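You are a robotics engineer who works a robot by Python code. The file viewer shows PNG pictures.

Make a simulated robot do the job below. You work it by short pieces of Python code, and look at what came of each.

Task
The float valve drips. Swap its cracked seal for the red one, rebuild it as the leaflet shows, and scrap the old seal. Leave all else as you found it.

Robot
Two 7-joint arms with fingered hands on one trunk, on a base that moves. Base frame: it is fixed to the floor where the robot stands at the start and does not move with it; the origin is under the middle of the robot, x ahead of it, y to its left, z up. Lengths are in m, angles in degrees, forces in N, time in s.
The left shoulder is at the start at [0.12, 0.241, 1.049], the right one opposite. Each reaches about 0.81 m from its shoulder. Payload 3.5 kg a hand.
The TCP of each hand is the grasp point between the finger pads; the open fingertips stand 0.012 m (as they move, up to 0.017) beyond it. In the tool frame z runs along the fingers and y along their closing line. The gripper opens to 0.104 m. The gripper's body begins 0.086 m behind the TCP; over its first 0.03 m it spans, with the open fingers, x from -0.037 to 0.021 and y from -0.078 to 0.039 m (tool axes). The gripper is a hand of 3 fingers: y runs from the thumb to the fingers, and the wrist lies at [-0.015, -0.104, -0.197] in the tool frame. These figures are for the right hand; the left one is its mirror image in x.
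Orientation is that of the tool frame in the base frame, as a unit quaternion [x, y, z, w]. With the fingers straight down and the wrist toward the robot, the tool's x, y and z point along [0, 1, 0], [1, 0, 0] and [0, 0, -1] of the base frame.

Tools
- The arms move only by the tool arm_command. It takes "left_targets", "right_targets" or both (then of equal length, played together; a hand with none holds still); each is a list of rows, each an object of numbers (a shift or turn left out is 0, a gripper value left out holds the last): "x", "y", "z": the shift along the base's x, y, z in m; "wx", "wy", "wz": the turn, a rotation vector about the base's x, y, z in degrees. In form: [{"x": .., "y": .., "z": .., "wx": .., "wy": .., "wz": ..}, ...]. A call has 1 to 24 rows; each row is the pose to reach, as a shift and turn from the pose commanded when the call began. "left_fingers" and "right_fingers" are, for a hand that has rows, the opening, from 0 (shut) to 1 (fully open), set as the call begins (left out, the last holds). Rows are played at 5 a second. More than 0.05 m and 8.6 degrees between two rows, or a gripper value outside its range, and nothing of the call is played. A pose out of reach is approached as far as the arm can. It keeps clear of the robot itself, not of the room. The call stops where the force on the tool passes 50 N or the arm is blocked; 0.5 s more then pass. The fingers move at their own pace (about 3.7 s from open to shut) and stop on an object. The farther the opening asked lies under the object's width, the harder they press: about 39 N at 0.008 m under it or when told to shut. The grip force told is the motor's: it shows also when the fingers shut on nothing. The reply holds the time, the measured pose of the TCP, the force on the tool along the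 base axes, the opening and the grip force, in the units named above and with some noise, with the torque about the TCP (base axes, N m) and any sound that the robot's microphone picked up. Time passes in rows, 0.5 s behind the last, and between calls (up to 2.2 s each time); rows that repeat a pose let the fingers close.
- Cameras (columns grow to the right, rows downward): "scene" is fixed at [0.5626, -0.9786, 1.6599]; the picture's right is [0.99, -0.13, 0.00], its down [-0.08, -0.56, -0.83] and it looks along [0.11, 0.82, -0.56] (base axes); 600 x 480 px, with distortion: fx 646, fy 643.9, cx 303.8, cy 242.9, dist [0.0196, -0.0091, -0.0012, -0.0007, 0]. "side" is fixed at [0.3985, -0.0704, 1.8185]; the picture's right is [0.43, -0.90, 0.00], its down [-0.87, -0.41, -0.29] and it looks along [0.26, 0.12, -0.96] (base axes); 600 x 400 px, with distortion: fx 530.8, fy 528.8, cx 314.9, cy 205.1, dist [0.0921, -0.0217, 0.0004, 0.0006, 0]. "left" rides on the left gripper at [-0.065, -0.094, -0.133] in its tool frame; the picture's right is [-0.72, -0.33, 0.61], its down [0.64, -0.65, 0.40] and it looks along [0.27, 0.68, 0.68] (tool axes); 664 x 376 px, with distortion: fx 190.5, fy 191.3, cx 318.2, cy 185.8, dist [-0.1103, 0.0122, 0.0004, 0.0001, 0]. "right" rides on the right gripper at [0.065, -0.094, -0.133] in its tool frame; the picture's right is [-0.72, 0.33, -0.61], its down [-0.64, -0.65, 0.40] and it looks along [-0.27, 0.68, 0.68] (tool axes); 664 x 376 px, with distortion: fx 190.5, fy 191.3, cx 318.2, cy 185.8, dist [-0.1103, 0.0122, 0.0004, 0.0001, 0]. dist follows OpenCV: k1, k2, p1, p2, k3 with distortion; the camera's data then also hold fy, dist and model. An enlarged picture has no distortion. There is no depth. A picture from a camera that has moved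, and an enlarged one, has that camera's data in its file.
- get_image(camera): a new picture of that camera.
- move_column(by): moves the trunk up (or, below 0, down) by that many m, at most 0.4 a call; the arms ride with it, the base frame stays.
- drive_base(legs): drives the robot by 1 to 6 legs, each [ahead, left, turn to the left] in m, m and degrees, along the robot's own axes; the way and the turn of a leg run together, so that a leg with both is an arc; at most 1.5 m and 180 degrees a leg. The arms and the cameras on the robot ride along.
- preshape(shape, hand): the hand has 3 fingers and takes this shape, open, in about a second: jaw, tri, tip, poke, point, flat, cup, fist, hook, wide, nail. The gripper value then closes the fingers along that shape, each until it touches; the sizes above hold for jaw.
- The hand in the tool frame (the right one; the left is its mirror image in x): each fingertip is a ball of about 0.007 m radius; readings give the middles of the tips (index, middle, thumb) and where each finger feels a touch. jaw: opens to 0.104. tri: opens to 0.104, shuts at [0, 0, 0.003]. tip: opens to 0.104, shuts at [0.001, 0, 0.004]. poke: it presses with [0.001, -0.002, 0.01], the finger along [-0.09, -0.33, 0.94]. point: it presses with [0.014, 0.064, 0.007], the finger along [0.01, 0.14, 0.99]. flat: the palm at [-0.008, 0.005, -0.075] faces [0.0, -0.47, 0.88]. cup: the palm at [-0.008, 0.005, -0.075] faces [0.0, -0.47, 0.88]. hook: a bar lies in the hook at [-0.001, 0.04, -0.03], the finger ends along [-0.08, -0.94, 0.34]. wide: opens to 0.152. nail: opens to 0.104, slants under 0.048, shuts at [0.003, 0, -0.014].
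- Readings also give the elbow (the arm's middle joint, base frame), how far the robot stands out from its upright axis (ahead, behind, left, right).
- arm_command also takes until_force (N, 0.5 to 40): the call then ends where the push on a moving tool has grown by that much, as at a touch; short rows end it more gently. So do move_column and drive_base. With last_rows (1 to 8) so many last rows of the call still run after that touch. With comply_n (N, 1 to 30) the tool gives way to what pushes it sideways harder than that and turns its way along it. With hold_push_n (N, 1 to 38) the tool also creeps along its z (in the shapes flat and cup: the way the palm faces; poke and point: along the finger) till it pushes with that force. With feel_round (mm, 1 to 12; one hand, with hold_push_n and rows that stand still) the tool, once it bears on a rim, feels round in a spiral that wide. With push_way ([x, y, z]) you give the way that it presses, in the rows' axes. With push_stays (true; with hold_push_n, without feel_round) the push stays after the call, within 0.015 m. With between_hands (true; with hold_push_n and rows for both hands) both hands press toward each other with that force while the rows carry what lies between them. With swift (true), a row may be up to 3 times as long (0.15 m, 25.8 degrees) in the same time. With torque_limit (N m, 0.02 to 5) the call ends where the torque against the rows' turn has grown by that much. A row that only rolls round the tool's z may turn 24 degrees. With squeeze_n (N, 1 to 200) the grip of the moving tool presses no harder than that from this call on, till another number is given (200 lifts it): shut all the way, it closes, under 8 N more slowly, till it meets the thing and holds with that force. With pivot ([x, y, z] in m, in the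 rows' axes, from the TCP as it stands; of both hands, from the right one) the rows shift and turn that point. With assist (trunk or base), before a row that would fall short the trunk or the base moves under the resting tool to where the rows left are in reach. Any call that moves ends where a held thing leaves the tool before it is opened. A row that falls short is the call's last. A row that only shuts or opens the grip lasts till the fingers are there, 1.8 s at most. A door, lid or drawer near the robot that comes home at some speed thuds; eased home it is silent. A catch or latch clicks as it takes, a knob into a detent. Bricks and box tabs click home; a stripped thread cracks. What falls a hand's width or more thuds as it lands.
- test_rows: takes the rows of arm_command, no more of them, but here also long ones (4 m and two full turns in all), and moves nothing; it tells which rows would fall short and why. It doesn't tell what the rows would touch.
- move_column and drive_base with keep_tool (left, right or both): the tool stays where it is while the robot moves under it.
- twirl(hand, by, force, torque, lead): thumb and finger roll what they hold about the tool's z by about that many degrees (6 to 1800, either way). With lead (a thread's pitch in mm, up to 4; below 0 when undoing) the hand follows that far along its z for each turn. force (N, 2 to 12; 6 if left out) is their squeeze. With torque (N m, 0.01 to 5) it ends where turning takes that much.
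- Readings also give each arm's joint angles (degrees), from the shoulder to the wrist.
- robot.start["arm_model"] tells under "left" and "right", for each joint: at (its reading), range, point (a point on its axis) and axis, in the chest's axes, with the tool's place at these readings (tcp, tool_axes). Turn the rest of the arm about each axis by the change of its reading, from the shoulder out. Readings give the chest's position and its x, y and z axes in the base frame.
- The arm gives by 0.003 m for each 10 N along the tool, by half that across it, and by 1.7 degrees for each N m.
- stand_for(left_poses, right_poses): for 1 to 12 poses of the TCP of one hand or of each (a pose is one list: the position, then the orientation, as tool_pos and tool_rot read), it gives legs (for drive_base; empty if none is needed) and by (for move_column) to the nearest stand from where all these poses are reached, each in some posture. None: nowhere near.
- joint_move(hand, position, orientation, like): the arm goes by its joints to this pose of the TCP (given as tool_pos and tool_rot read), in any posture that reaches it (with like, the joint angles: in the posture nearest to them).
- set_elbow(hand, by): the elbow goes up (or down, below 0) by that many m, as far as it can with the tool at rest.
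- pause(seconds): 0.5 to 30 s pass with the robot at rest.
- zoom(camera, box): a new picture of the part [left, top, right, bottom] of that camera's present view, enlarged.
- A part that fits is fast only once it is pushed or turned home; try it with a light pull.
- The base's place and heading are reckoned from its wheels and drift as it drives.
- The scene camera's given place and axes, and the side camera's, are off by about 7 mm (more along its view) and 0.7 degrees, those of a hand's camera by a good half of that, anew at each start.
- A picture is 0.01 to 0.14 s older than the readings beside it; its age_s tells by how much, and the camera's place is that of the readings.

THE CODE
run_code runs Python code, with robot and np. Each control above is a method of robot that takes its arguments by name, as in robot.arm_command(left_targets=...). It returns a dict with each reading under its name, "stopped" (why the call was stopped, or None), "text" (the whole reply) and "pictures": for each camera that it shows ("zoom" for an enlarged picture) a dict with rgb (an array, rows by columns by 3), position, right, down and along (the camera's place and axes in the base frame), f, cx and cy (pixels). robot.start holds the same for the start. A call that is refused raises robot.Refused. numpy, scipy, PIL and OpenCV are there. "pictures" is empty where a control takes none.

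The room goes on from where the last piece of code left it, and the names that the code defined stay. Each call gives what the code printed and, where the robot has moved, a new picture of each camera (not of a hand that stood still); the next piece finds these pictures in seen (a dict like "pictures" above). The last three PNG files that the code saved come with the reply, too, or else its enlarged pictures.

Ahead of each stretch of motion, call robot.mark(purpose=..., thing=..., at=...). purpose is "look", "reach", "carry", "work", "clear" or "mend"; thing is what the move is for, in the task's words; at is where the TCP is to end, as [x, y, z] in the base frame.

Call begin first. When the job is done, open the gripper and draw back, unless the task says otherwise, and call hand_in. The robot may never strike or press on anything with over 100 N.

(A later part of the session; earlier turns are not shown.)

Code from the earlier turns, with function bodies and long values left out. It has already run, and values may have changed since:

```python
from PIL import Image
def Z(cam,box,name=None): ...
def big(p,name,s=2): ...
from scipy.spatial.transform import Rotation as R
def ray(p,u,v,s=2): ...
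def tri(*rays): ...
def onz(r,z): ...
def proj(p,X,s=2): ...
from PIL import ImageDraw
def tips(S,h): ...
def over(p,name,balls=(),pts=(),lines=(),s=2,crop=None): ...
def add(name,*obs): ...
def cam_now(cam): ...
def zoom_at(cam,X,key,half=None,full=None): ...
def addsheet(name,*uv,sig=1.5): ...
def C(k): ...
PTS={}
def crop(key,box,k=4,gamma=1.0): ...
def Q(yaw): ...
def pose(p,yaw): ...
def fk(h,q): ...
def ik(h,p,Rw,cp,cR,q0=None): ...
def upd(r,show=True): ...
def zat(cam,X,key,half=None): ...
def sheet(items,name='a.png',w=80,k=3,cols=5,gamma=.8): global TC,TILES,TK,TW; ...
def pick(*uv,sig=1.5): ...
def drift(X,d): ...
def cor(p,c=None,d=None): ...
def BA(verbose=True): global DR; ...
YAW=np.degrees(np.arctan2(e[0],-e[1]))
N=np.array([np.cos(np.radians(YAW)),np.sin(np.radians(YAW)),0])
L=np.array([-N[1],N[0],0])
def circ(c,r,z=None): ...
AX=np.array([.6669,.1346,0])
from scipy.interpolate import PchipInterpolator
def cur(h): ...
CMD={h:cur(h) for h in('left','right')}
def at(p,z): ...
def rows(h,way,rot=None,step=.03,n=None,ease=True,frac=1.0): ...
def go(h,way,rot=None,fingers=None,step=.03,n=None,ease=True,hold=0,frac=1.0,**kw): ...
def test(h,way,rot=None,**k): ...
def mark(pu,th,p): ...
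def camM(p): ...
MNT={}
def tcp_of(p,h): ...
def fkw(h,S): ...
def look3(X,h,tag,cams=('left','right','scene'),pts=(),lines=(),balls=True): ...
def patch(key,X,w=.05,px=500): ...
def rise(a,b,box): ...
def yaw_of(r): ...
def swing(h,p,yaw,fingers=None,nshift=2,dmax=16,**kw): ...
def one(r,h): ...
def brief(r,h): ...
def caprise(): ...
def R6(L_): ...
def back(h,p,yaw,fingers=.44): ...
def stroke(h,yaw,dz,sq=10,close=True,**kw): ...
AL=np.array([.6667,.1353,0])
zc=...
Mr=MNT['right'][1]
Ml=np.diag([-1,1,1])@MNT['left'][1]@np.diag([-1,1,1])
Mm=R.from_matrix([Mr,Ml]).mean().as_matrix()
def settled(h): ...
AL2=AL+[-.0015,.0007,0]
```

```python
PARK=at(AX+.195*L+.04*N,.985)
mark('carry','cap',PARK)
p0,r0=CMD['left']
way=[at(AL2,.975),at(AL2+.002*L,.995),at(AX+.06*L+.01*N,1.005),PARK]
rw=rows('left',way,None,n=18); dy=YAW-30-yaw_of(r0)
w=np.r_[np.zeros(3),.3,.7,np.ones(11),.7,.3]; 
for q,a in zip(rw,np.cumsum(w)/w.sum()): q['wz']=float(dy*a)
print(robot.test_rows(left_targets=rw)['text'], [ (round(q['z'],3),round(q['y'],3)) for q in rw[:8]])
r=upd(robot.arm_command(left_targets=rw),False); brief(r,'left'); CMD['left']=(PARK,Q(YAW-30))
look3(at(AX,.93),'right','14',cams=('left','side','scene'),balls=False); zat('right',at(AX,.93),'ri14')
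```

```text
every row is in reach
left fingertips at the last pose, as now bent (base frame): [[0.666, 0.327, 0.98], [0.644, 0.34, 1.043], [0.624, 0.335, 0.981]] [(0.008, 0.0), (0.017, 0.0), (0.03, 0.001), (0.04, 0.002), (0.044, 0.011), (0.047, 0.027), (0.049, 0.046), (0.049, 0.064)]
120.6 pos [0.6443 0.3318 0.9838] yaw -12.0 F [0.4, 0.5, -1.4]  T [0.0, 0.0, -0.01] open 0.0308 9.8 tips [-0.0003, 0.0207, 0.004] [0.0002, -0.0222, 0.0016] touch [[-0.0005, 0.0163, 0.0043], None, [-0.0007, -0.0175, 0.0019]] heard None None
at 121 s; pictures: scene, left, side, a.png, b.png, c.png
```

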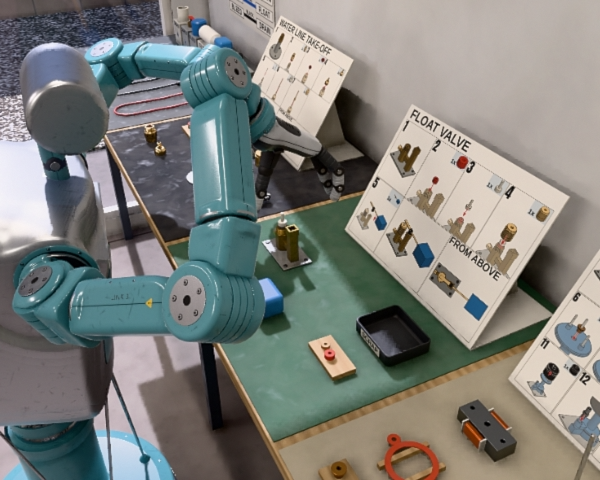

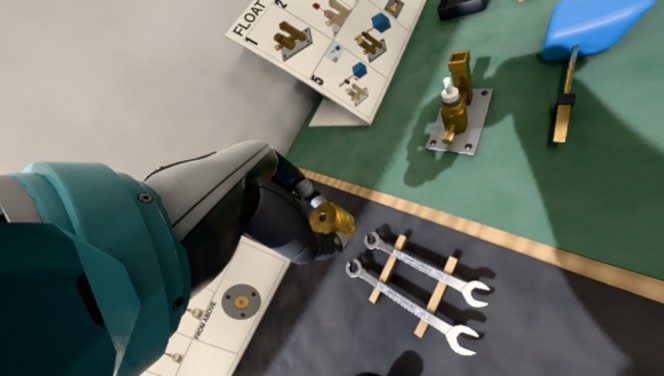

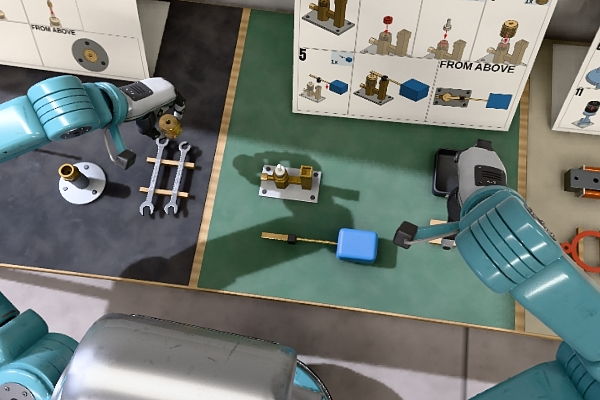

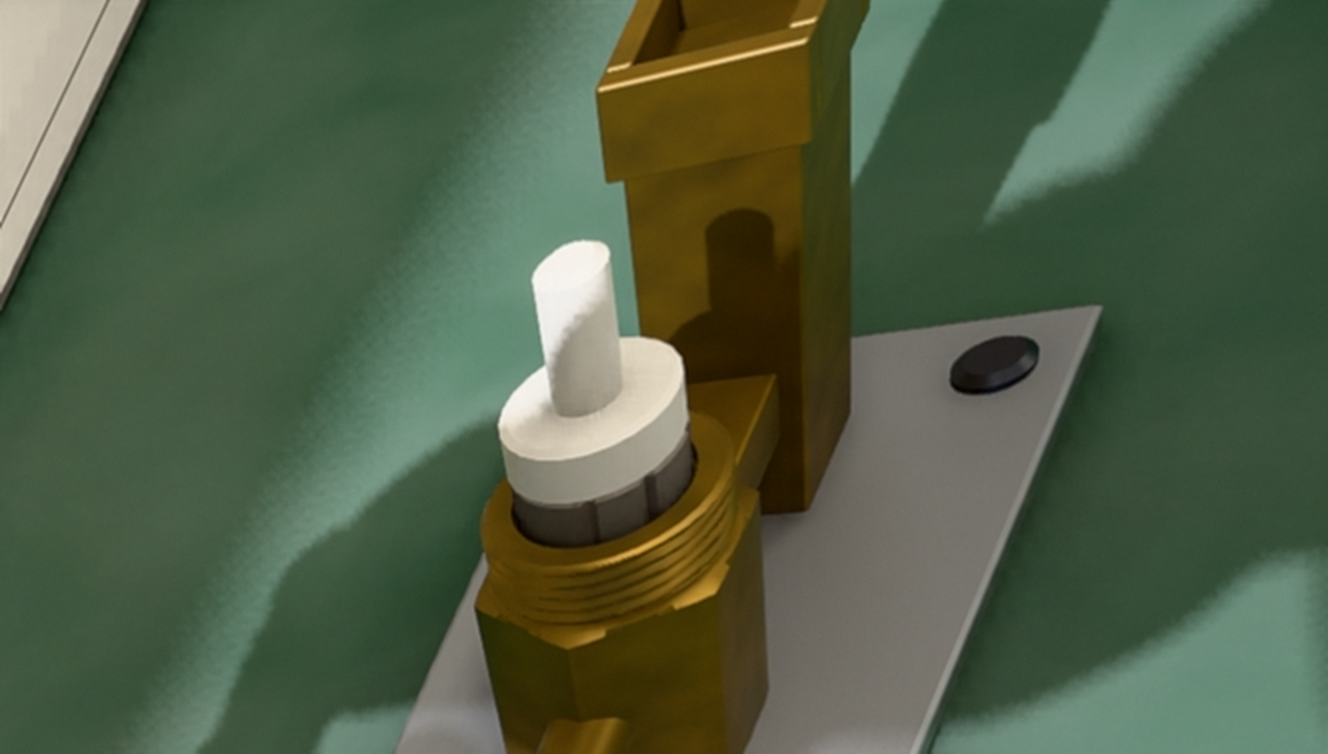

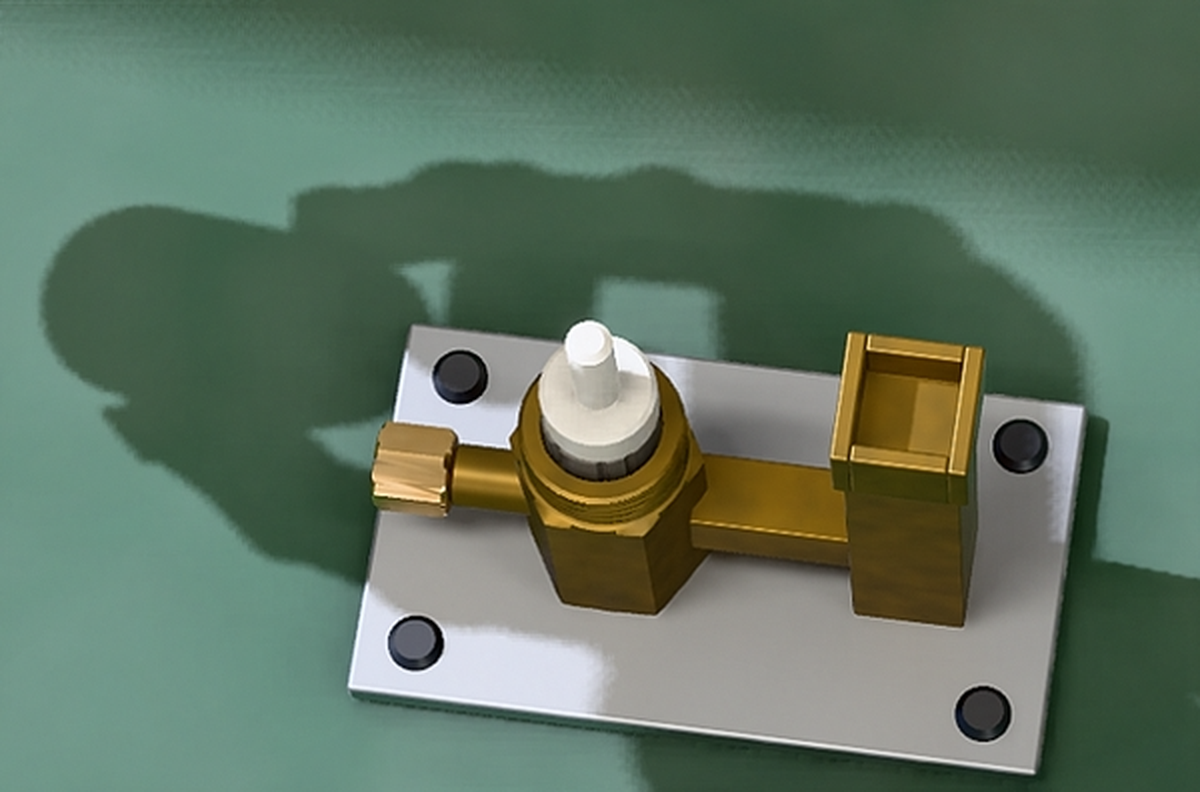

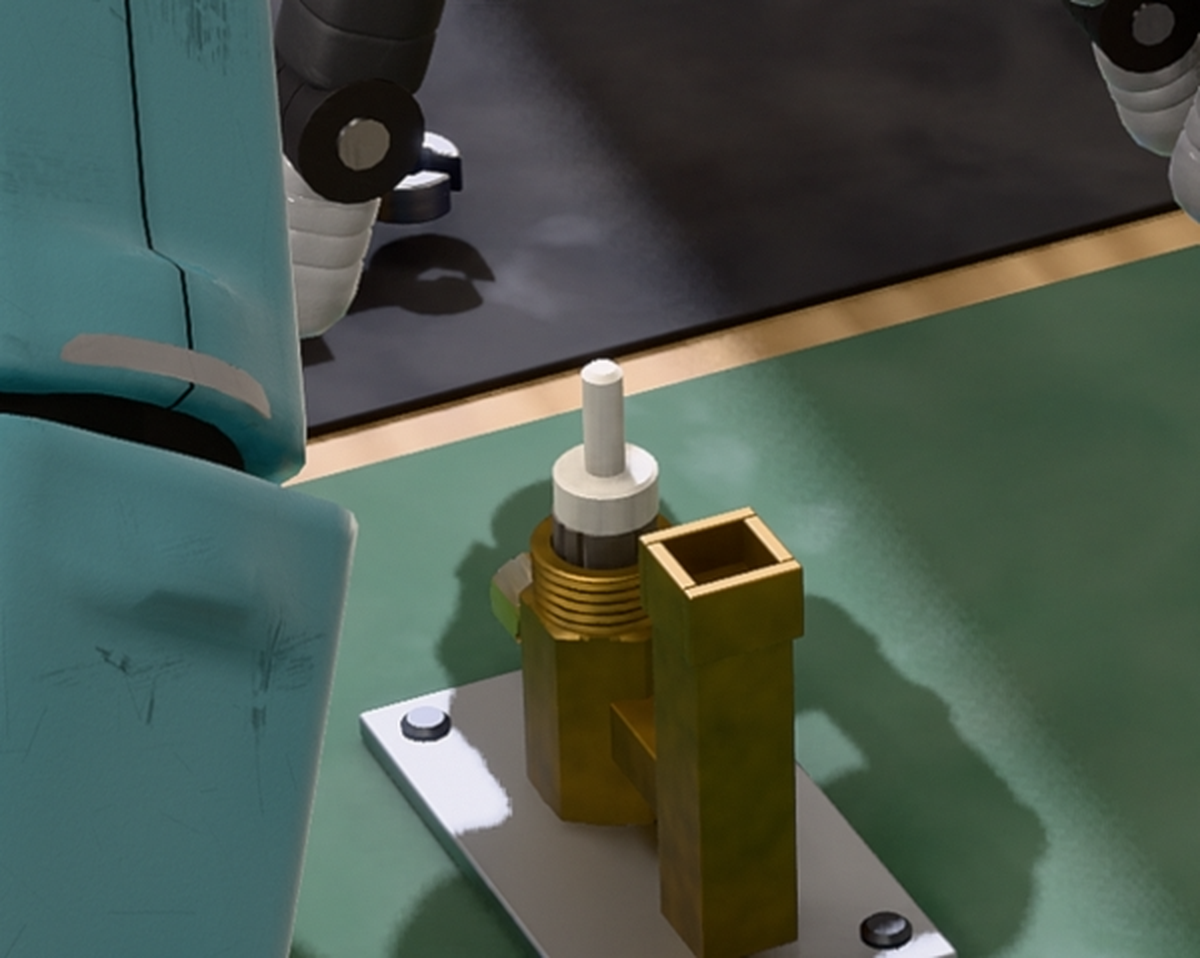

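```python
def gpatch(key,X,w=.06,px=600):
    im=Image.fromarray(patch(key,X,w,px)); d=ImageDraw.Draw(im)
    for z in np.arange(np.ceil((X[2]-w/2)*200)/200,X[2]+w/2,.005):
        v=(px-1)/2-(z-X[2])*px/w; d.line([0,v,30,v],fill=(255,255,0)); d.text((32,v-5),'%.3f'%z,fill=(255,255,0)); d.line([px/2-3,v,px/2+3,v],fill=(255,0,255))
    return np.array(im)
Image.fromarray(np.vstack([np.hstack([gpatch('sc14',at(AX,.928)),gpatch('le14',at(AX,.928))]),np.hstack([gpatch('s_board',at(PTS['seal'],.88)),gpatch('s_board',at(PTS['rest'],.88))])])).save('a.png')
```

```text
at 121 s; pictures: a.png
```

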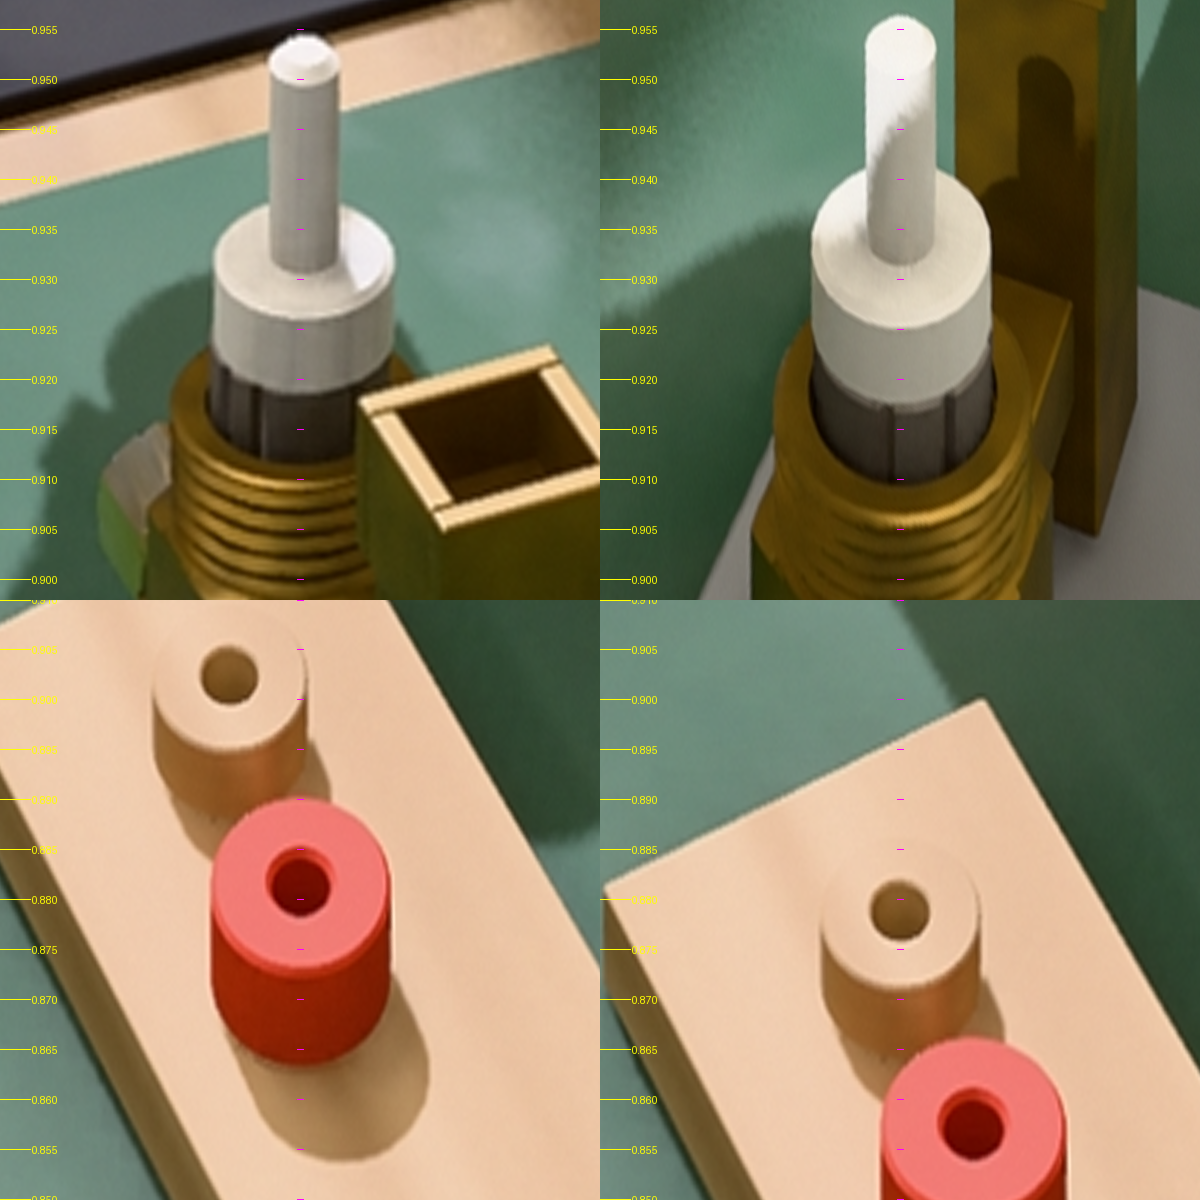

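```python
CMD['right']=(np.array([.6598,-.144,1.155]),Q(10.4)); settled('right')
YR=16.
GP=at(AX+[.0004,0,0],.9465)
way=[at(AX-.1*L-.01*N,1.07),at(AX-.012*L,1.0),at(GP,.965),GP]
test('right',way,Q(YR))
mark('reach','plunger',GP)
r=upd(robot.preshape(shape='tip',hand='right'),False); brief(r,'right')
def rows(h,way,rot=None,step=.03,n=None,ease=True,frac=1.0):
    p0,r0=CMD[h]; W=np.array([p0]+[np.array(w,float) for w in way]); s=np.r_[0,np.cumsum(np.maximum(np.linalg.norm(np.diff(W,axis=0),axis=1),1e-6))]
    rv=((rot*r0.inv()).as_rotvec(degrees=True) if rot is not None else np.zeros(3))
    if n is None: n=int(min(24,max(2,np.ceil(s[-1]/step),np.ceil(np.linalg.norm(rv)/frac/5.5))))
    t=np.arange(1,n+1)/n
    if ease: t=.1*t+.9*(3*t*t-2*t**3)
    f=PchipInterpolator(s/s[-1],W)
    return [dict(zip(('x','y','z','wx','wy','wz'),map(float,np.r_[f(a)-p0,rv*min(1,a/frac)]))) for a in t]
r=go('right',way,Q(YR),fingers=.22,n=16,frac=.8)
settled('right')
PL=[circ(AX,.0035,.952),circ(AX,.009,.932),circ(AX,.013,.918)]
look3(at(AX,.94),'right','15',lines=PL)
```

```text
right settled [ 0.6614 -0.1431  1.1541] yaw 10.5 z [ 0.001   0.0016 -1.    ] CMD [ 0.6598 -0.144   1.155 ]
every row is in reach
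right fingertips at the last pose, as now bent (base frame): [[0.722, 0.157, 0.943], [0.728, 0.14, 0.942], [0.611, 0.119, 0.945]]
121.5 pos [ 0.6604 -0.1436  1.1563] yaw 10.4 F [-0.3, -0.2, 0.2]  T [-0.01, -0.02, -0.01] open 0.0976 0.0 tips [0.0008, 0.0575, 0.0029] [-0.0006, -0.0588, 0.0015] touch None heard None None
125.3 pos [0.669  0.1361 0.946 ] yaw 15.8 F [-0.1, -0.3, 0.1]  T [0.01, -0.03, -0.01] open 0.0223 0.0 tips [0.0001, 0.0181, 0.005] [0.0004, -0.0189, 0.0025] touch None heard None None
err mm [ 1.7  1.5 -0.5] deg [-0.09  0.07 -0.15]
right settled [0.6681 0.1354 0.9454] yaw 15.9 z [-0.002  0.    -1.   ] CMD [0.6673 0.1346 0.9465]
at 125 s; pictures: scene, right, side, a.png, b.png, c.png
```

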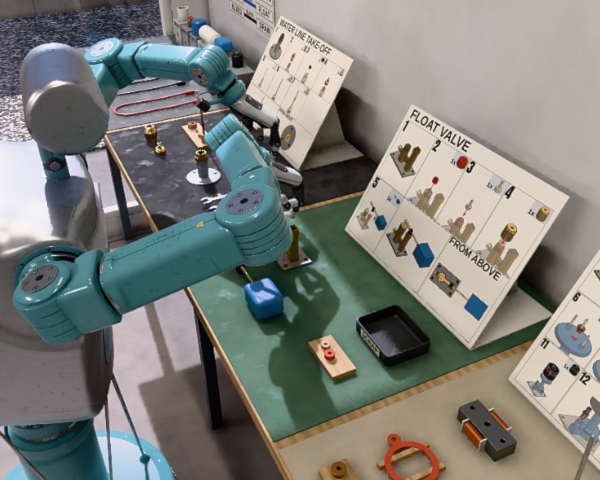

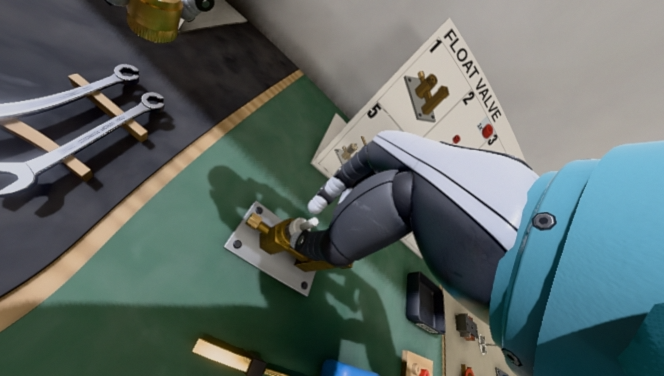

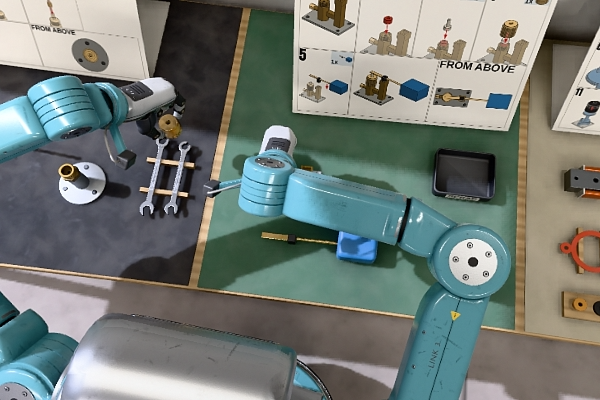

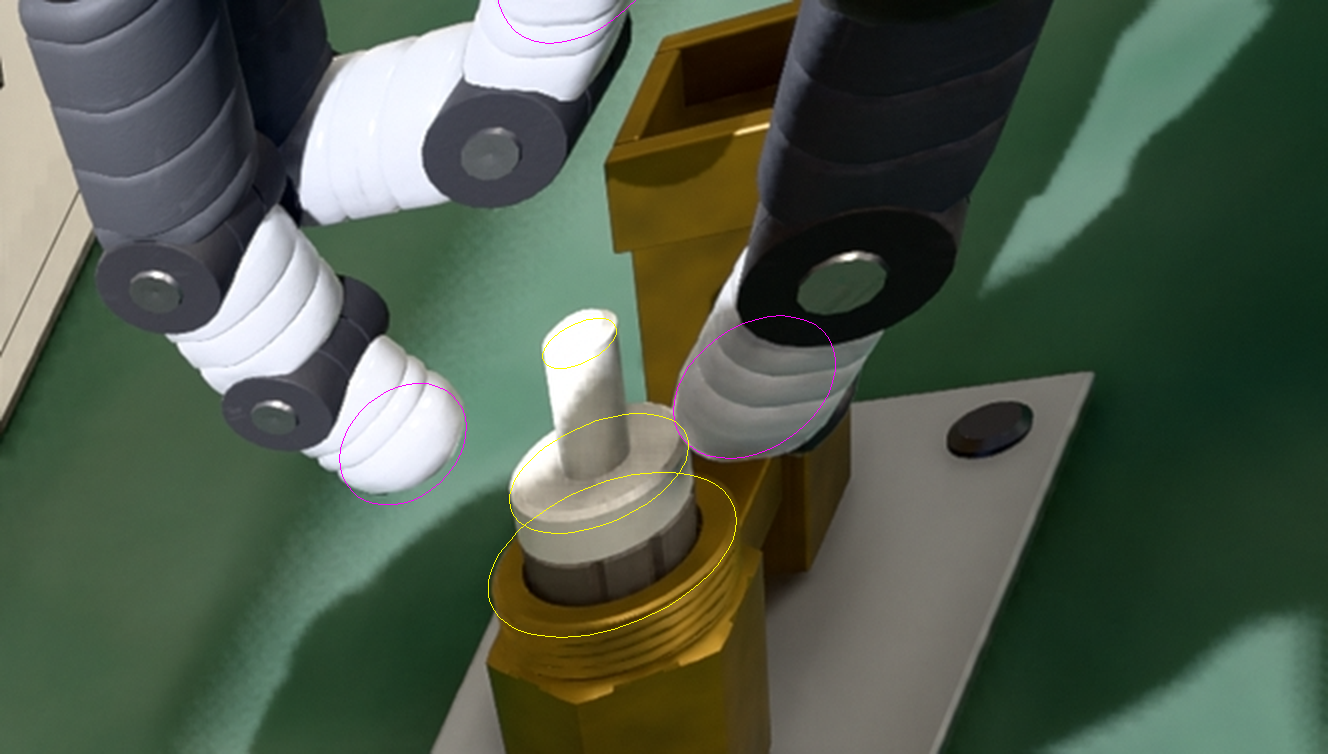

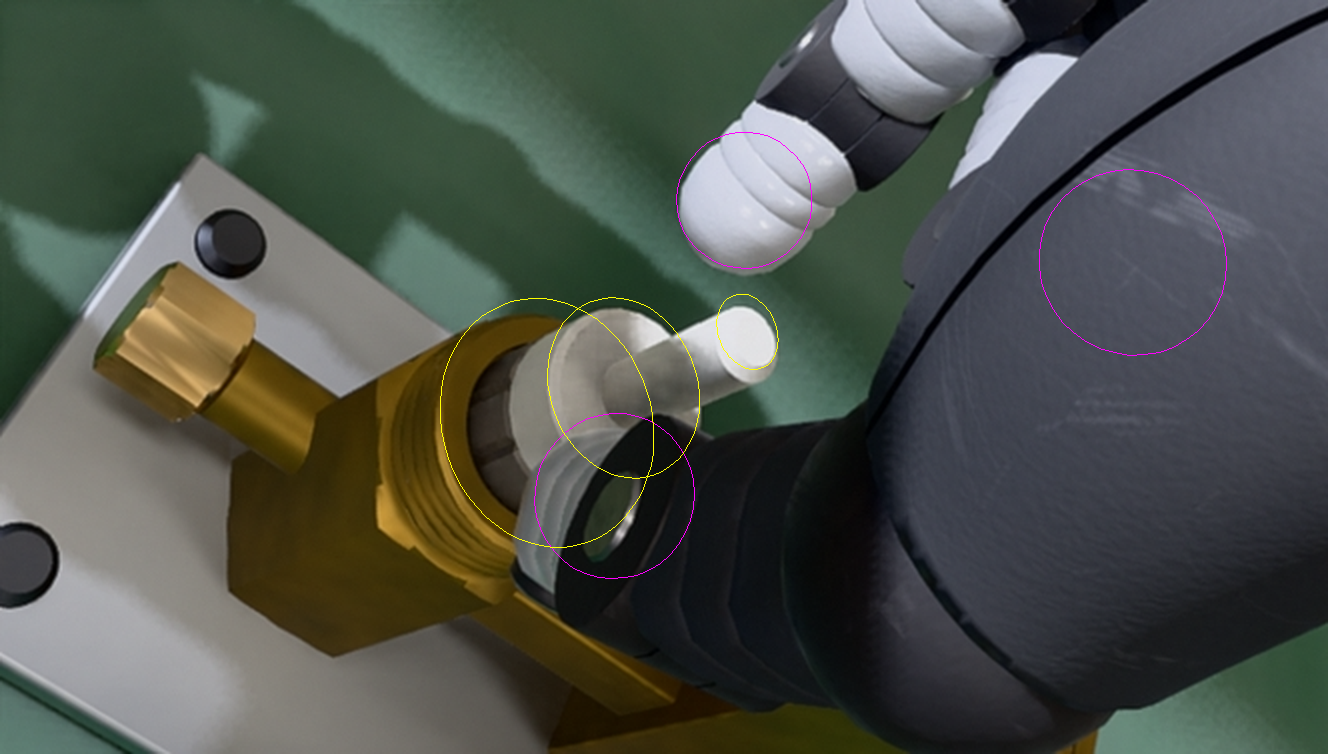

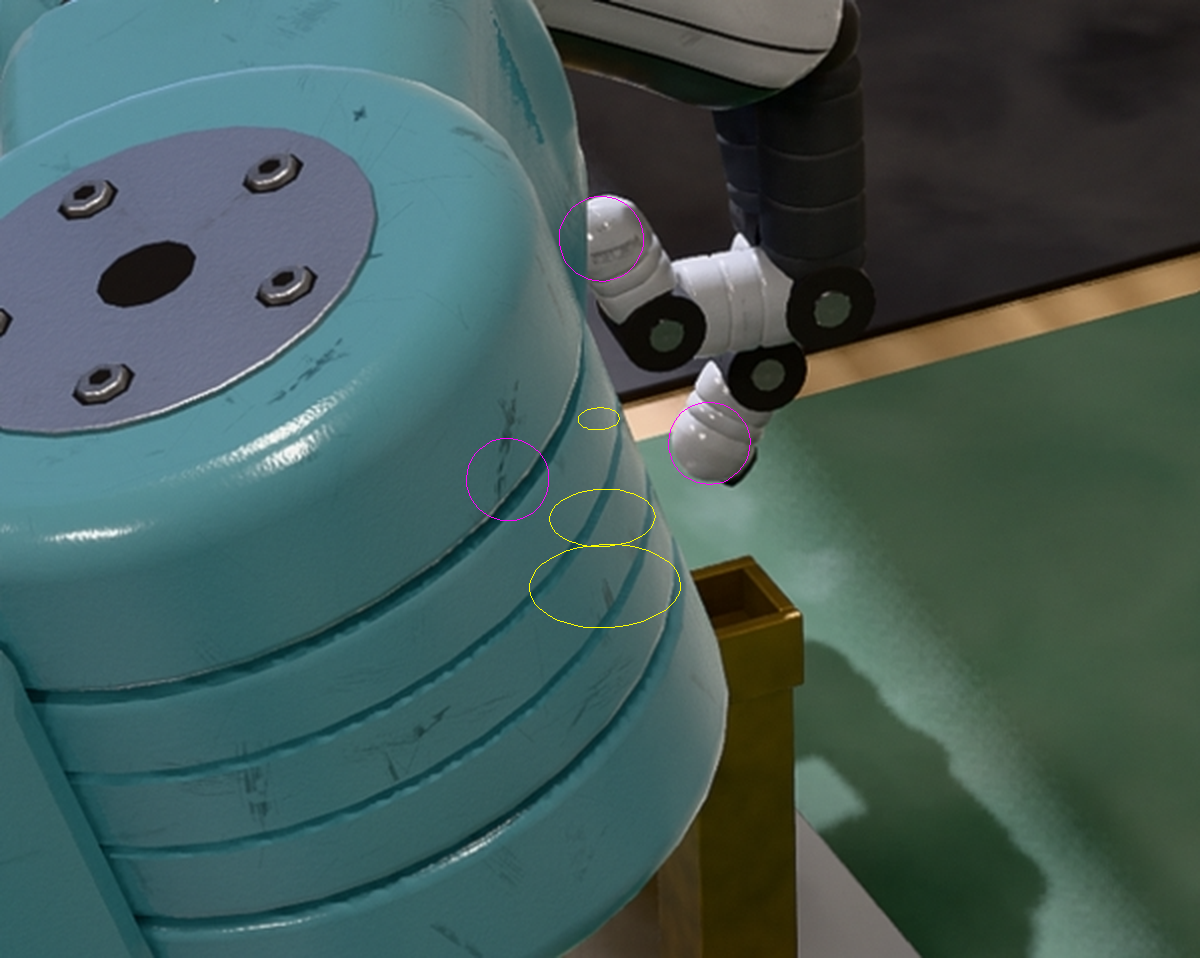

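```python
GP2=GP-.0016*N-.001*L
r=go('right',[GP2],n=2,hold=8,fingers=0,squeeze_n=5)
settled('right')
look3(at(AX,.94),'right','16',cams=('left','right'),lines=PL,balls=False)
```

```text
128.3 pos [0.6671 0.1334 0.9471] yaw 15.8 F [0.3, -0.4, 0.4] [-0.06, 0.09, 0.22] T [0.01, 0.0, -0.01] open 0.001 4.3 tips [0.002, 0.0102, 0.0031] [-0.0004, -0.008, 0.0034] touch [[0.0, 0.005, 0.0044], None, [0.0003, -0.0017, 0.0035]] heard None None
err mm [1.  0.2 0.6] deg [-0.09  0.07 -0.15]
right settled [0.6668 0.1327 0.9463] yaw 15.9 z [-0.0034  0.0015 -1.    ] CMD [0.6661 0.1332 0.9465]
at 128 s; pictures: scene, right, side, a.png, b.png
```

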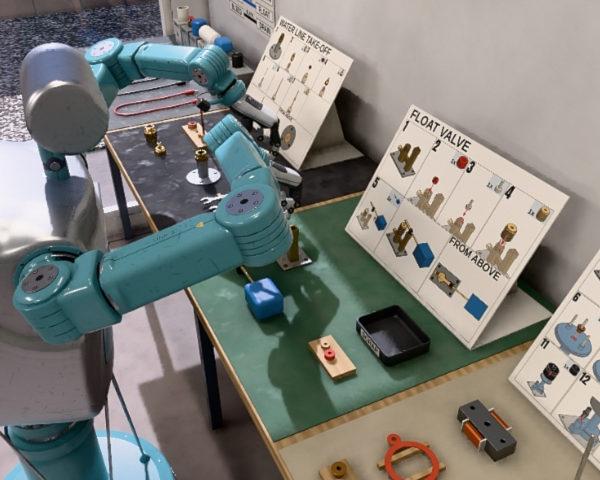

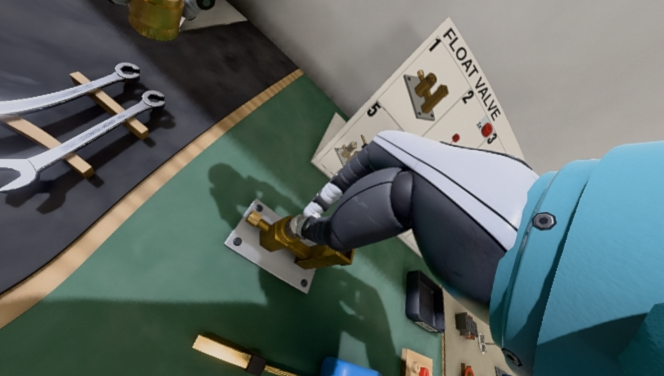

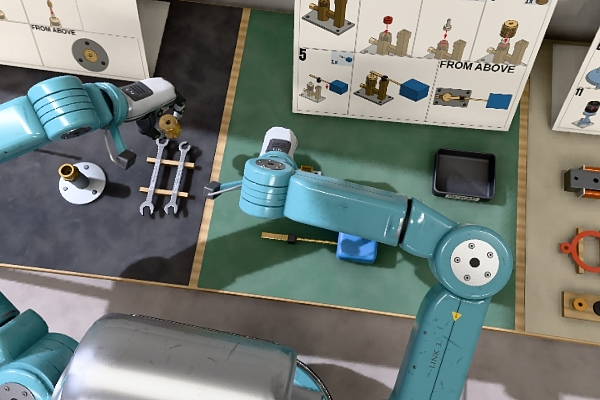

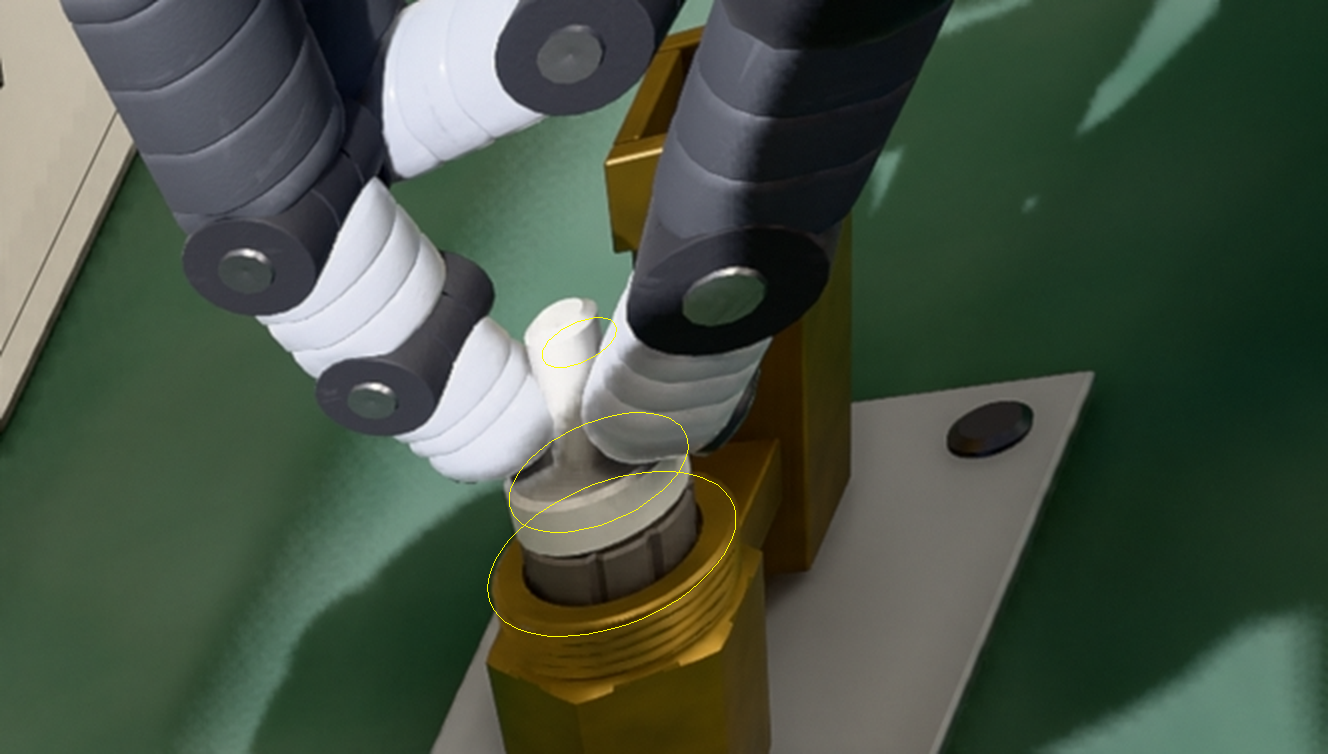

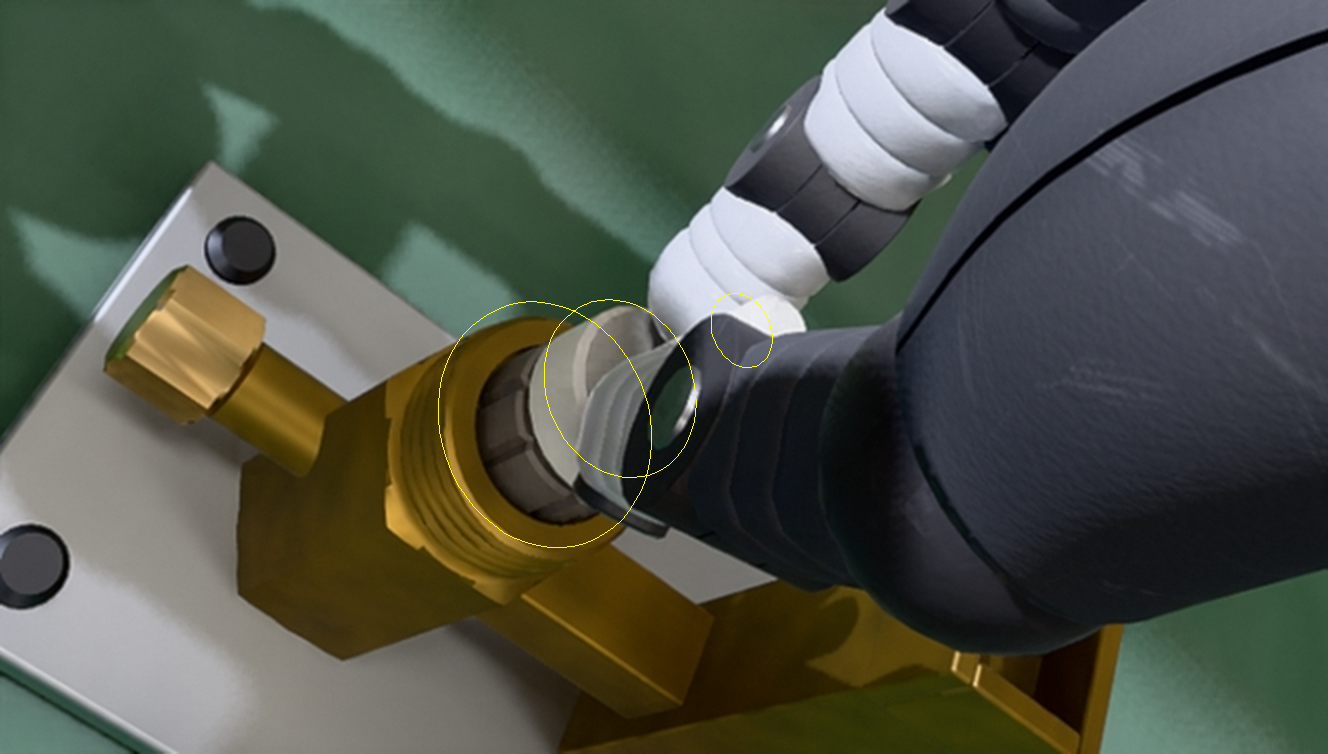

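```python
REST=PTS['rest']
mark('carry','plunger',at(REST,.901))
r=go('right',[GP2+[0,0,.022]],n=5,squeeze_n=5.5)
settled('right')
look3(at(AX,.945),'right','17',cams=('left','right'),balls=False)
Image.fromarray(np.hstack([gpatch('le17',at(AX,.945),.07),gpatch('ri17',at(AX,.945),.07)])).save('c.png')
```

```text
129.6 pos [0.6671 0.134  0.9687] yaw 15.8 F [-0.6, -0.7, 1.1]  T [0.0, 0.01, -0.01] open 0.001 5.3 tips [0.002, 0.0102, 0.0031] [-0.0004, -0.008, 0.0034] touch [[-0.0002, 0.0053, 0.0035], None, [-0.0004, -0.0018, 0.004]] heard None None
err mm [1.  0.8 0.2] deg [-0.02  0.16 -0.15]
right settled [0.6661 0.1337 0.9677] yaw 15.8 z [-0.0032  0.0017 -1.    ] CMD [0.6661 0.1332 0.9685]
at 130 s; pictures: scene, right, side, a.png, b.png, c.png
```

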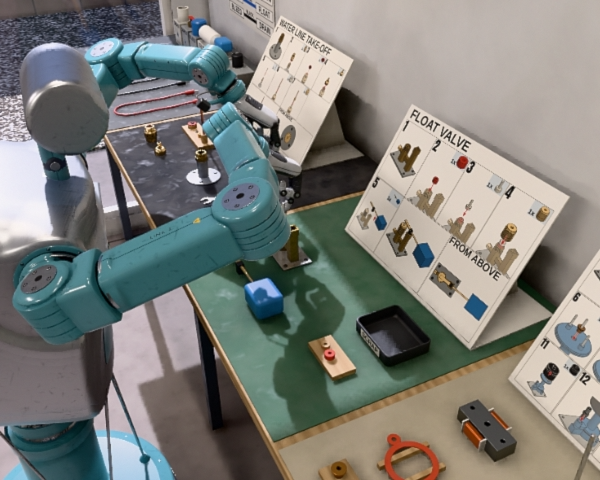

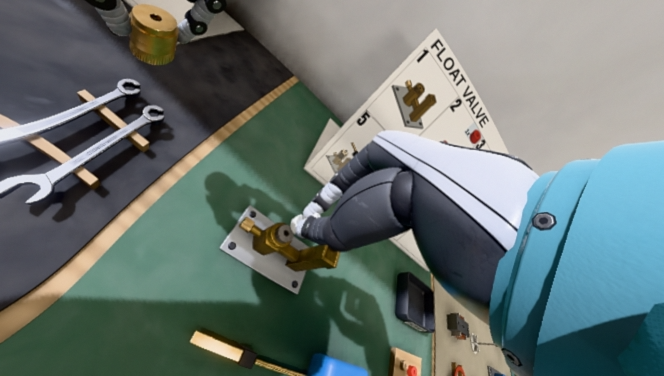

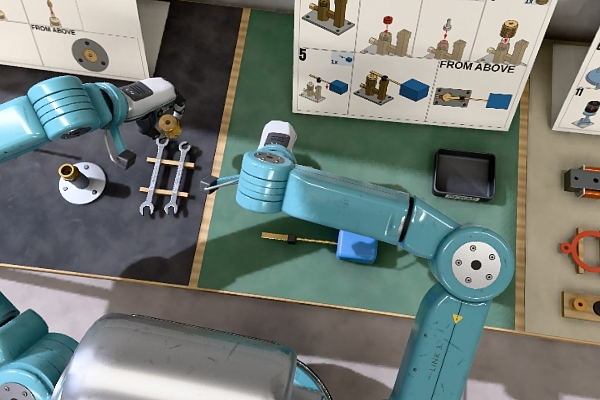

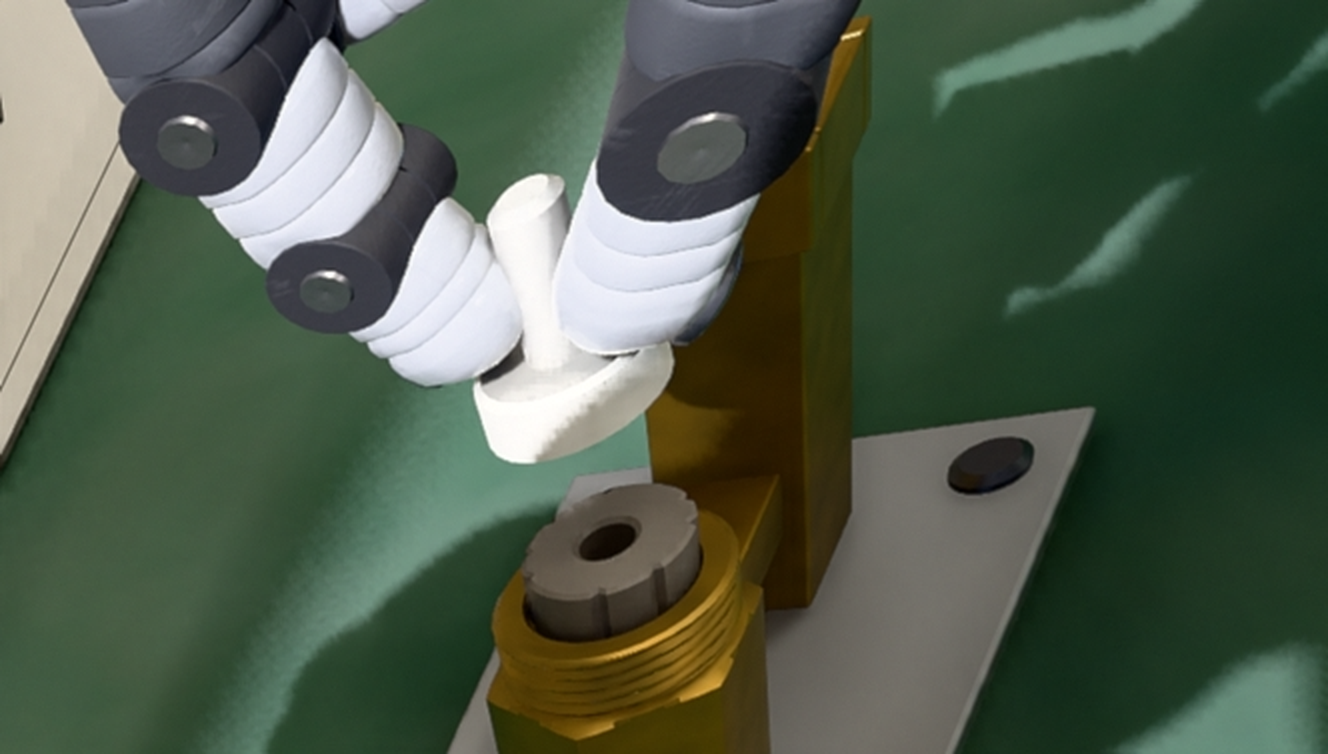

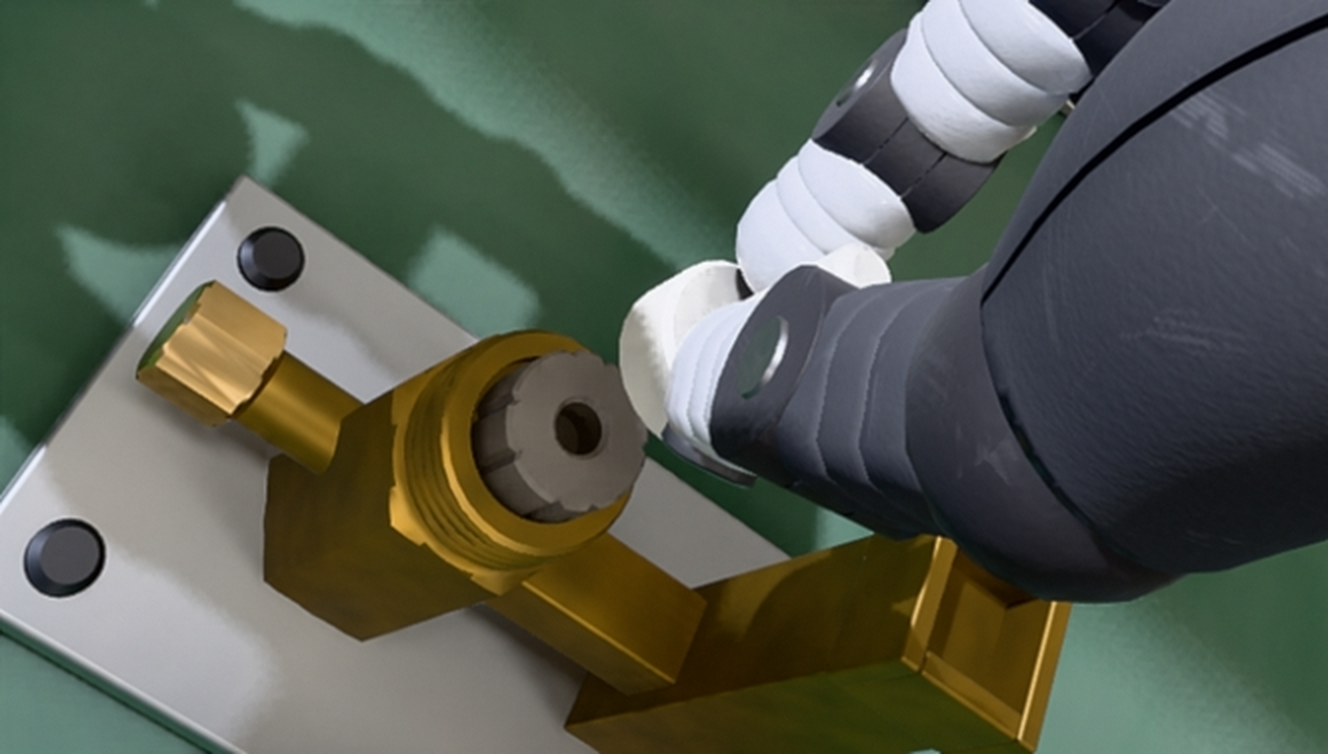

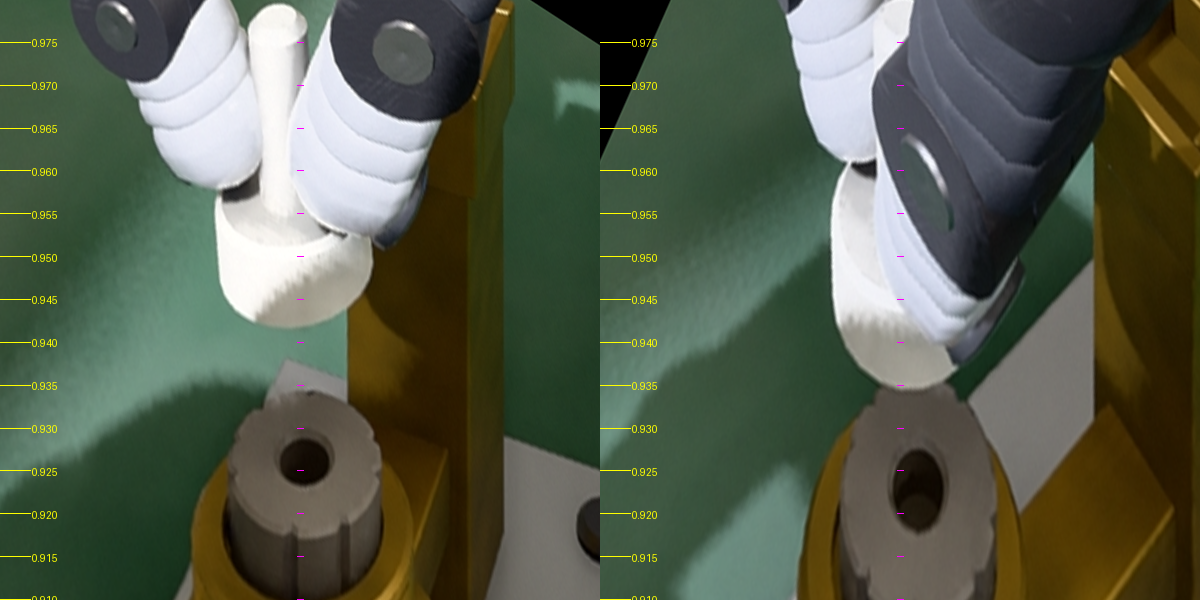

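```python
PO=np.array([.0012,.0022,0])
HP=at(REST-PO,.909)
way=[at(GP2-.01*L,.992),at(GP2-.08*L-.01*N,.998),at(HP+.05*L,.96),at(HP,.925),HP]
test('right',way)
r=go('right',way,n=15)
settled('right')
RL=[circ(REST,.008,.8789),circ(REST,.009,.887),circ(PTS['seal'],.0085)]
look3(at(REST,.89),'right','18',cams=('side','right','scene'),balls=False,lines=RL)
```

```text
every row is in reach
right fingertips at the last pose, as now bent (base frame): [[0.712, -0.176, 0.905], [0.703, -0.189, 0.966], [0.695, -0.182, 0.906]]
133.1 pos [ 0.7048 -0.1787  0.9092] yaw 15.8 F [-0.3, 0.4, -0.6]  T [0.02, -0.01, 0.0] open 0.0025 5.5 tips [0.0011, 0.0086, 0.0046] [0.0005, -0.0075, 0.0028] touch [[-0.0002, 0.0044, 0.0044], None, [-0.0001, -0.0019, 0.0039]] heard None None
err mm [2.8 0.8 0.2] deg [-0.02  0.16 -0.15]
right settled [ 0.7034 -0.1796  0.9088] yaw 15.8 z [-0.0034  0.0019 -1.    ] CMD [ 0.702  -0.1795  0.909 ]
at 133 s; pictures: scene, right, side, a.png, b.png, c.png
```

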